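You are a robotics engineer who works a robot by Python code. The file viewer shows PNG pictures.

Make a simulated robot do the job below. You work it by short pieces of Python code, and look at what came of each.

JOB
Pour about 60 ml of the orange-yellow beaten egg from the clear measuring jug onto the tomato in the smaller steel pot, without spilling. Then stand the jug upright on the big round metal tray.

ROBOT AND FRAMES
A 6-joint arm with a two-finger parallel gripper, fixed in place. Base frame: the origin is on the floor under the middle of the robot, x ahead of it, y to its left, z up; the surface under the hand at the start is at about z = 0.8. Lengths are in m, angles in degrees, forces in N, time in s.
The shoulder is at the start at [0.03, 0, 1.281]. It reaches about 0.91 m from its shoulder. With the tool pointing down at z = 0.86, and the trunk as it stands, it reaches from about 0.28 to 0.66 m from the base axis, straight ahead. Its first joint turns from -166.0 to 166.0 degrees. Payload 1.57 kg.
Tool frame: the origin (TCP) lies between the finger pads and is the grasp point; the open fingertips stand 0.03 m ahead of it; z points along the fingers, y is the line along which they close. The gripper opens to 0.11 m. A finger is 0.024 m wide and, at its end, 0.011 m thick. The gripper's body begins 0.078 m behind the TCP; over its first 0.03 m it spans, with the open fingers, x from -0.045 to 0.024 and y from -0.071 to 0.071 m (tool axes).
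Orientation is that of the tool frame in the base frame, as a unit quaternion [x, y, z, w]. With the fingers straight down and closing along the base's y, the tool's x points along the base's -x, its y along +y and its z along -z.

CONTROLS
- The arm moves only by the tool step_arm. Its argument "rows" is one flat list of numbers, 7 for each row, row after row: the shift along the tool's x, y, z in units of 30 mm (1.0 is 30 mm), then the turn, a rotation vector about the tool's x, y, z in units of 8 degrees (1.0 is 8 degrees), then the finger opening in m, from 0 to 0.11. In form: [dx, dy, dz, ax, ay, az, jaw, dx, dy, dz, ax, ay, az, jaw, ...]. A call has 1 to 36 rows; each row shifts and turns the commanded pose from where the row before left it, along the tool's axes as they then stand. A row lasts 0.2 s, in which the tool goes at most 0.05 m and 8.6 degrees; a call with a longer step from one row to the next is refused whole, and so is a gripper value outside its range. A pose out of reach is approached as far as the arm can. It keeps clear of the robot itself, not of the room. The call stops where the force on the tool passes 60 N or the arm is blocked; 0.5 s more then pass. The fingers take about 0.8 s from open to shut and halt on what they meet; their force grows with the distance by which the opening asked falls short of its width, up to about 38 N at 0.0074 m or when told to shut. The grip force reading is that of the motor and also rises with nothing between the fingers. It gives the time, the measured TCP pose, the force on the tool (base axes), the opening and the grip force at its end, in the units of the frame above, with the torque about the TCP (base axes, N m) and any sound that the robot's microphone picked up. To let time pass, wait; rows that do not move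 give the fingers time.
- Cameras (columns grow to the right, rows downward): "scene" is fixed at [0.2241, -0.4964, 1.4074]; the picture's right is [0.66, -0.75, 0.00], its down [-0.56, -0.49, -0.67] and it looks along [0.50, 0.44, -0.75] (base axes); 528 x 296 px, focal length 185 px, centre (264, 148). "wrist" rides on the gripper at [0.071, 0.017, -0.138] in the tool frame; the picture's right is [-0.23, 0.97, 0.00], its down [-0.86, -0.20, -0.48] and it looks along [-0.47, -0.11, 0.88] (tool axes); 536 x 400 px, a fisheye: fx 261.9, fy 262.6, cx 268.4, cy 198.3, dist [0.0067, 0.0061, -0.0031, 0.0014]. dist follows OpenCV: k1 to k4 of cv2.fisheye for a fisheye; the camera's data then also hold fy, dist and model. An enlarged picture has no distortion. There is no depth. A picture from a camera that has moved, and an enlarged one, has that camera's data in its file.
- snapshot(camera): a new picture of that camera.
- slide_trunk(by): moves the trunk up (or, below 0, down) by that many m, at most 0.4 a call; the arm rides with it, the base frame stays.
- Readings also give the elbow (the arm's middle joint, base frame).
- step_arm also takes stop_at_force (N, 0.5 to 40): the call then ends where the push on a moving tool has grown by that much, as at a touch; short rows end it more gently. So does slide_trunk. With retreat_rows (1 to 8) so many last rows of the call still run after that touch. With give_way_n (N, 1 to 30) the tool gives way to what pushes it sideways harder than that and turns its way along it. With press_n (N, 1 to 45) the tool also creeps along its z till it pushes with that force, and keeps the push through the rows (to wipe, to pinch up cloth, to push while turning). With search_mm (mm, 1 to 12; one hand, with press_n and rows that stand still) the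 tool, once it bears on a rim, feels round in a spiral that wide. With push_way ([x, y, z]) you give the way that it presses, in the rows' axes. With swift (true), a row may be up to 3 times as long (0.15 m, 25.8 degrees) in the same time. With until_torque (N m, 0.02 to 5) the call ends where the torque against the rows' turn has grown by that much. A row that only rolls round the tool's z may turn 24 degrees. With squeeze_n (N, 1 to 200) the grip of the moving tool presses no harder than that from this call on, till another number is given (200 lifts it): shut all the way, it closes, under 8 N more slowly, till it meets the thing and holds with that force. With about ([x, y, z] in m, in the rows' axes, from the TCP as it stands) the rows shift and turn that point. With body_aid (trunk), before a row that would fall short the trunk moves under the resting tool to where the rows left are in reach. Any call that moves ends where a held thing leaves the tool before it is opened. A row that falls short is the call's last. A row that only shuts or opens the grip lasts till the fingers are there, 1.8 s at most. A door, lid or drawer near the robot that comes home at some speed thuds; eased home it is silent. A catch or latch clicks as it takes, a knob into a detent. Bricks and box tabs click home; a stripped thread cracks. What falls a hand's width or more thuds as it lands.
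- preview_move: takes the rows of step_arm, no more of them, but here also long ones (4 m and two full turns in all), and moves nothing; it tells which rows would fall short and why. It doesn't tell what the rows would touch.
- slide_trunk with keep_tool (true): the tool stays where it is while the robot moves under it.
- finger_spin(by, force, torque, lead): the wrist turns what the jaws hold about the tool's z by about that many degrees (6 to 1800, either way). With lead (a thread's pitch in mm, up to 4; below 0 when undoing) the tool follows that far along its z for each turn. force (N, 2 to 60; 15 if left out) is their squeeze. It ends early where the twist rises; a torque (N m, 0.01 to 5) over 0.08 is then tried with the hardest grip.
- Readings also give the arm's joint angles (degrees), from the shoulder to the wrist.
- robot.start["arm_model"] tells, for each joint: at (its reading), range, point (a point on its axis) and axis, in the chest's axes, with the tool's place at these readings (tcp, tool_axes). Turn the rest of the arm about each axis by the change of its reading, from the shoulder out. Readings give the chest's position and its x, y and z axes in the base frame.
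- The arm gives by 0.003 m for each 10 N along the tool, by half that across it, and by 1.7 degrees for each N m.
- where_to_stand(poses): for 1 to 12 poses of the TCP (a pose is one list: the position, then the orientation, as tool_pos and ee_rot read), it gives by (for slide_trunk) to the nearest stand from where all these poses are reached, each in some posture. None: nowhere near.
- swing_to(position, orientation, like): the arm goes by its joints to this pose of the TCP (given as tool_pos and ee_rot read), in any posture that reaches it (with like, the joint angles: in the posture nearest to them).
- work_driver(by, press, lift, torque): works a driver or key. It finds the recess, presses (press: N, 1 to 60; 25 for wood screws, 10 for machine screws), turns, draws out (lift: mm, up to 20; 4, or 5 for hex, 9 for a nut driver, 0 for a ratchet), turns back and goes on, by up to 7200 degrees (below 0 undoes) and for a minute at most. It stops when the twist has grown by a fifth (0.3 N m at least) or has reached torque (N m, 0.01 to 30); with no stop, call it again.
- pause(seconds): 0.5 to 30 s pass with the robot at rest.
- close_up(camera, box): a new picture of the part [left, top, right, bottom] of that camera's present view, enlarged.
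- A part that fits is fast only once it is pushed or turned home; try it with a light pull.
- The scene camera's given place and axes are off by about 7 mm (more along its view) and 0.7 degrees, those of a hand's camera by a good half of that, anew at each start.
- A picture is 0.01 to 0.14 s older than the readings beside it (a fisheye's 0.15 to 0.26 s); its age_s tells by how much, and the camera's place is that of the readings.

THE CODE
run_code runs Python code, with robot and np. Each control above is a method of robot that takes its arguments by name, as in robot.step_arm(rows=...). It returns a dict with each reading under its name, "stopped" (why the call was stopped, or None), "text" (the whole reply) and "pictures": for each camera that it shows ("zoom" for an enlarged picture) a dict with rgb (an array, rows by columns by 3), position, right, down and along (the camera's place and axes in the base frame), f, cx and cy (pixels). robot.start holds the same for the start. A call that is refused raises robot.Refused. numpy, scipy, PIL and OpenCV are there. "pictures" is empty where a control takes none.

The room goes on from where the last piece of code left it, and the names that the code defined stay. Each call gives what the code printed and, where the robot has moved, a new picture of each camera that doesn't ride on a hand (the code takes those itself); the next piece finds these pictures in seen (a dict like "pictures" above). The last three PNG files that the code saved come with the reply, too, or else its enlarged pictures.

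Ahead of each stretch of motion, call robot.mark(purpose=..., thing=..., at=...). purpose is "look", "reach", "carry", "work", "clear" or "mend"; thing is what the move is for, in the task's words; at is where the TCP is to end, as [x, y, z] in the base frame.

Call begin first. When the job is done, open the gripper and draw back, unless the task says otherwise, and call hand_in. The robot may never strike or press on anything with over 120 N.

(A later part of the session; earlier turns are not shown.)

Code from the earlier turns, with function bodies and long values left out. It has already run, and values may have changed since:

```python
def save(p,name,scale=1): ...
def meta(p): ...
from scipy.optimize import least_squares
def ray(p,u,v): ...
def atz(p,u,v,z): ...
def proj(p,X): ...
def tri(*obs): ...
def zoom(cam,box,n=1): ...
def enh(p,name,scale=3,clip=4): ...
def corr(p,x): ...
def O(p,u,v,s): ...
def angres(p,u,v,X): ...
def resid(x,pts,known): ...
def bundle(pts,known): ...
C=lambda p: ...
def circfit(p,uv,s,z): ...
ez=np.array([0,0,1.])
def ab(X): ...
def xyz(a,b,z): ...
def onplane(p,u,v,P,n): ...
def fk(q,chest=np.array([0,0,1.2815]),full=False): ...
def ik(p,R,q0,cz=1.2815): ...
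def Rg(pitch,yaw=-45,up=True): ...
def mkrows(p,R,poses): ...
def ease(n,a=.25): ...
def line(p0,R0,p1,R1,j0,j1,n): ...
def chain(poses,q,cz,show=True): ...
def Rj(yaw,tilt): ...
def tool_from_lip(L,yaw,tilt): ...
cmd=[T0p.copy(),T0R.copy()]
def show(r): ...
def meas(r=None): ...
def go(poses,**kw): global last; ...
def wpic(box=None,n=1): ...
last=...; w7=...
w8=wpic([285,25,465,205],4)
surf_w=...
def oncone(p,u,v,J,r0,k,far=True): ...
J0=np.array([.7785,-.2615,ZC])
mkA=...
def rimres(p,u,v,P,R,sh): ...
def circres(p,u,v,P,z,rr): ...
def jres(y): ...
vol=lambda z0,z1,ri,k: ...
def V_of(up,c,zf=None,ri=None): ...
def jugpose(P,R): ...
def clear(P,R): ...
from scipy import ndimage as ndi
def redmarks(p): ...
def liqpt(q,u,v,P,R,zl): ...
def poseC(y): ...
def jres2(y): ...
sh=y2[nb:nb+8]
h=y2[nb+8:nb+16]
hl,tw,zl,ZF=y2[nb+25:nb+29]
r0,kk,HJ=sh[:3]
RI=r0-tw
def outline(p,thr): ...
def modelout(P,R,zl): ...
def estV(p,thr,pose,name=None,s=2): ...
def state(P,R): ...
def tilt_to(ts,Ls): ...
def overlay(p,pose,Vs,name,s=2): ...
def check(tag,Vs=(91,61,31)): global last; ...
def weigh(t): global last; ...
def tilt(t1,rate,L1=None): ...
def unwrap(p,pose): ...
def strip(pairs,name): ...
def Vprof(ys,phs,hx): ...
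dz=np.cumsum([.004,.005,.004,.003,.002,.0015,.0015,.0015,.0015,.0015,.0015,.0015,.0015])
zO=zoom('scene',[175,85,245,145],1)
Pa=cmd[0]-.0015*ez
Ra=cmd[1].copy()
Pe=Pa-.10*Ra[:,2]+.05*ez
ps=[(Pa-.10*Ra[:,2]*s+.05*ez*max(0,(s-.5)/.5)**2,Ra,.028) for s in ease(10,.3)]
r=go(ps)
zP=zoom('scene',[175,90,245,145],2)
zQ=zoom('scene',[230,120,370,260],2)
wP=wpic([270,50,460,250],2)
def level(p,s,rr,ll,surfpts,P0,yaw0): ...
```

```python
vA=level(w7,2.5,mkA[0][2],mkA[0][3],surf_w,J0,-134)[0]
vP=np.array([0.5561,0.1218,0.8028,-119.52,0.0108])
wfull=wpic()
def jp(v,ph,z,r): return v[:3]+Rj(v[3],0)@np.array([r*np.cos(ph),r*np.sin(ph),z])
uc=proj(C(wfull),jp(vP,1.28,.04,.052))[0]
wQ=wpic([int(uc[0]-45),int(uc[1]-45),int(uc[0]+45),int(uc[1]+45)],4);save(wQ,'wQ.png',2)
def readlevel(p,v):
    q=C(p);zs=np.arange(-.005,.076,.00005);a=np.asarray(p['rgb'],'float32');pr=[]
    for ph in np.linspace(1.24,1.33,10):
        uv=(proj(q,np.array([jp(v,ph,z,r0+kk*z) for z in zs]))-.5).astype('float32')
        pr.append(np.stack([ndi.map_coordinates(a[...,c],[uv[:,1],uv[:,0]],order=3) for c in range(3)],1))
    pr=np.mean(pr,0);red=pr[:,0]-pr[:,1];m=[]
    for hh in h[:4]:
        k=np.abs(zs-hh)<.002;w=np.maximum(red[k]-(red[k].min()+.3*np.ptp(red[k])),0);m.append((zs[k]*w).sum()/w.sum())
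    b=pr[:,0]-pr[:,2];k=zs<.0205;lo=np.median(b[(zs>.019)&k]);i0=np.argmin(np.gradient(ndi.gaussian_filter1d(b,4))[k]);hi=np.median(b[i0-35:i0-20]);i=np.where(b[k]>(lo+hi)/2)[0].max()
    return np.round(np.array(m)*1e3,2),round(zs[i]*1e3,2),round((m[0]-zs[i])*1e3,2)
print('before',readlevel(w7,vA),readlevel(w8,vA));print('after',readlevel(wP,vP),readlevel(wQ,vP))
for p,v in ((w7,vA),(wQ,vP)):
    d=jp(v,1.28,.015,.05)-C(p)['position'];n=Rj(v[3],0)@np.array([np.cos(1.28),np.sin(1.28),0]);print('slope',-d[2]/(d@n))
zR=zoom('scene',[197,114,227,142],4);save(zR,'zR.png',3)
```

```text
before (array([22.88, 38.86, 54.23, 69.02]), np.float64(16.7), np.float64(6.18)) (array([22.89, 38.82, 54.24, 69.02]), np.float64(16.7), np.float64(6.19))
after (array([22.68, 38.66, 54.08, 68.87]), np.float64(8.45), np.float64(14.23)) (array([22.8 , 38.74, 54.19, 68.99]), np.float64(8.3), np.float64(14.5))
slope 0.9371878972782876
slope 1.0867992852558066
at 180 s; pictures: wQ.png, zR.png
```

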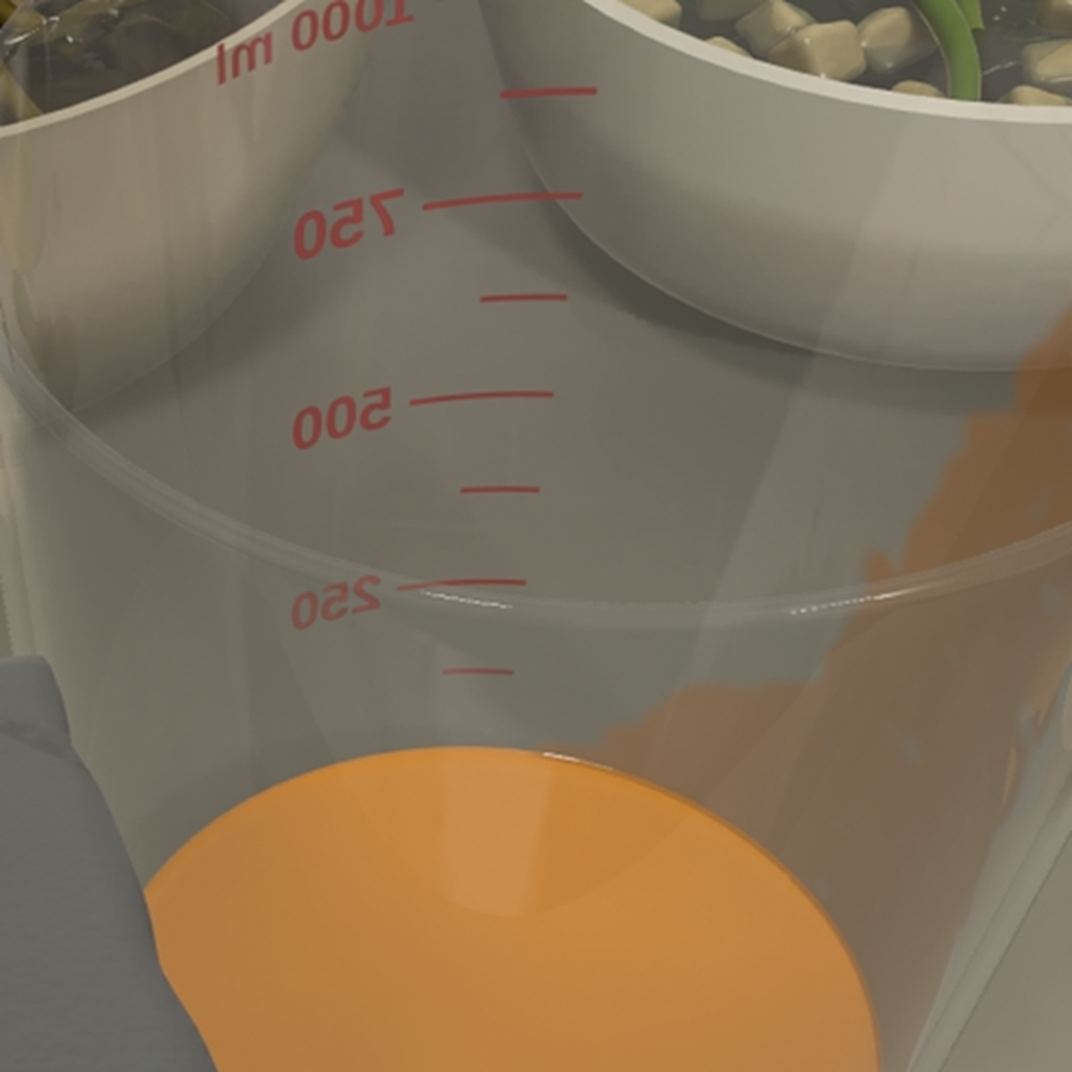

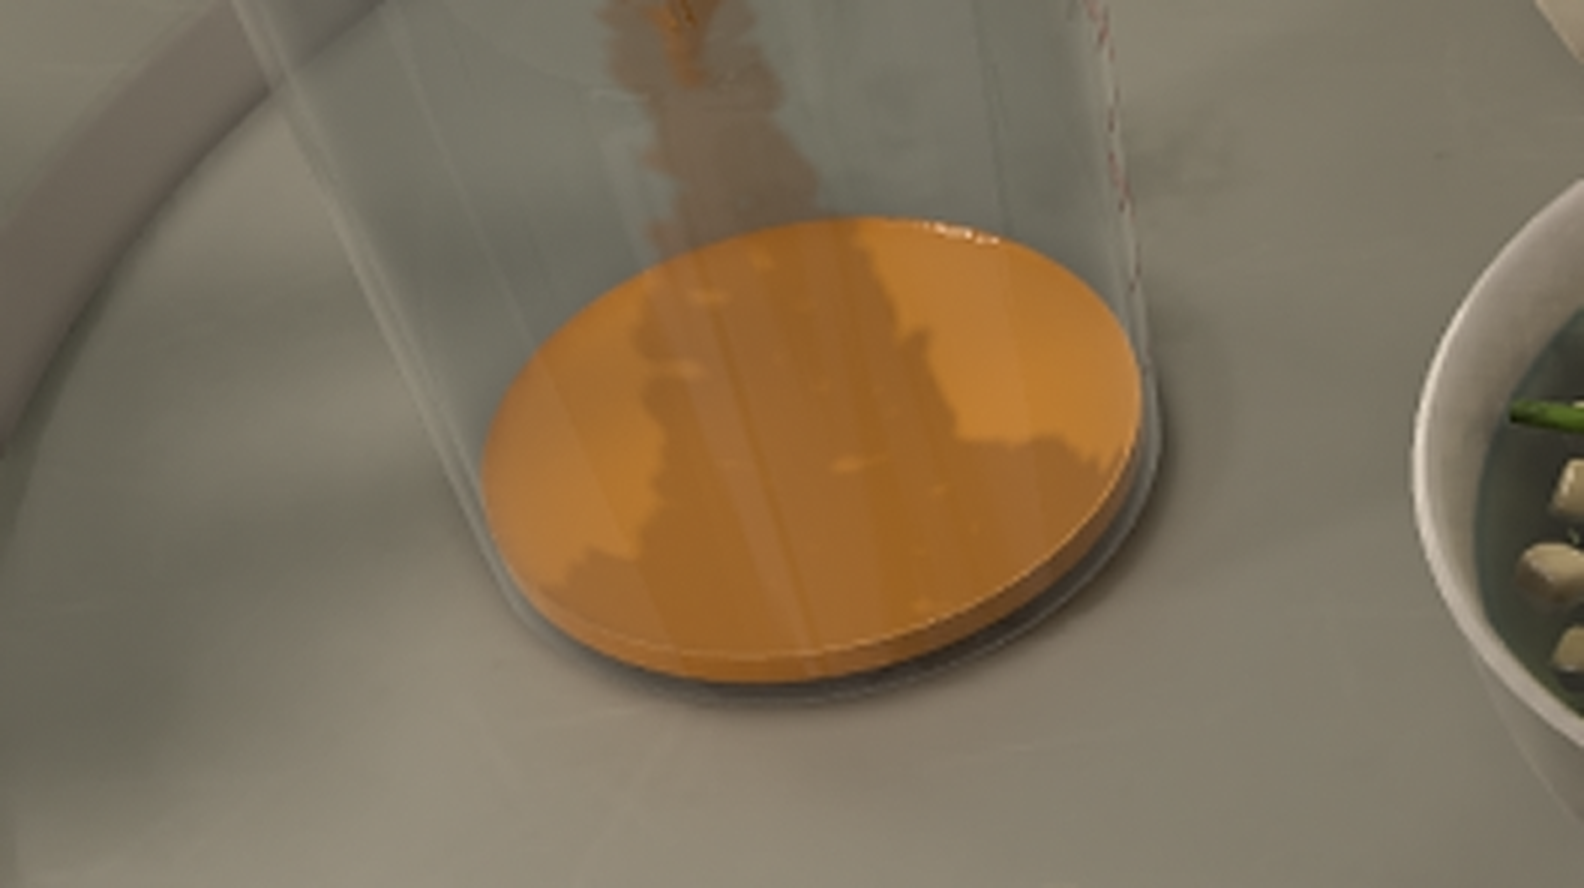

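Request:
hand_in()

```text
Handed in.
```

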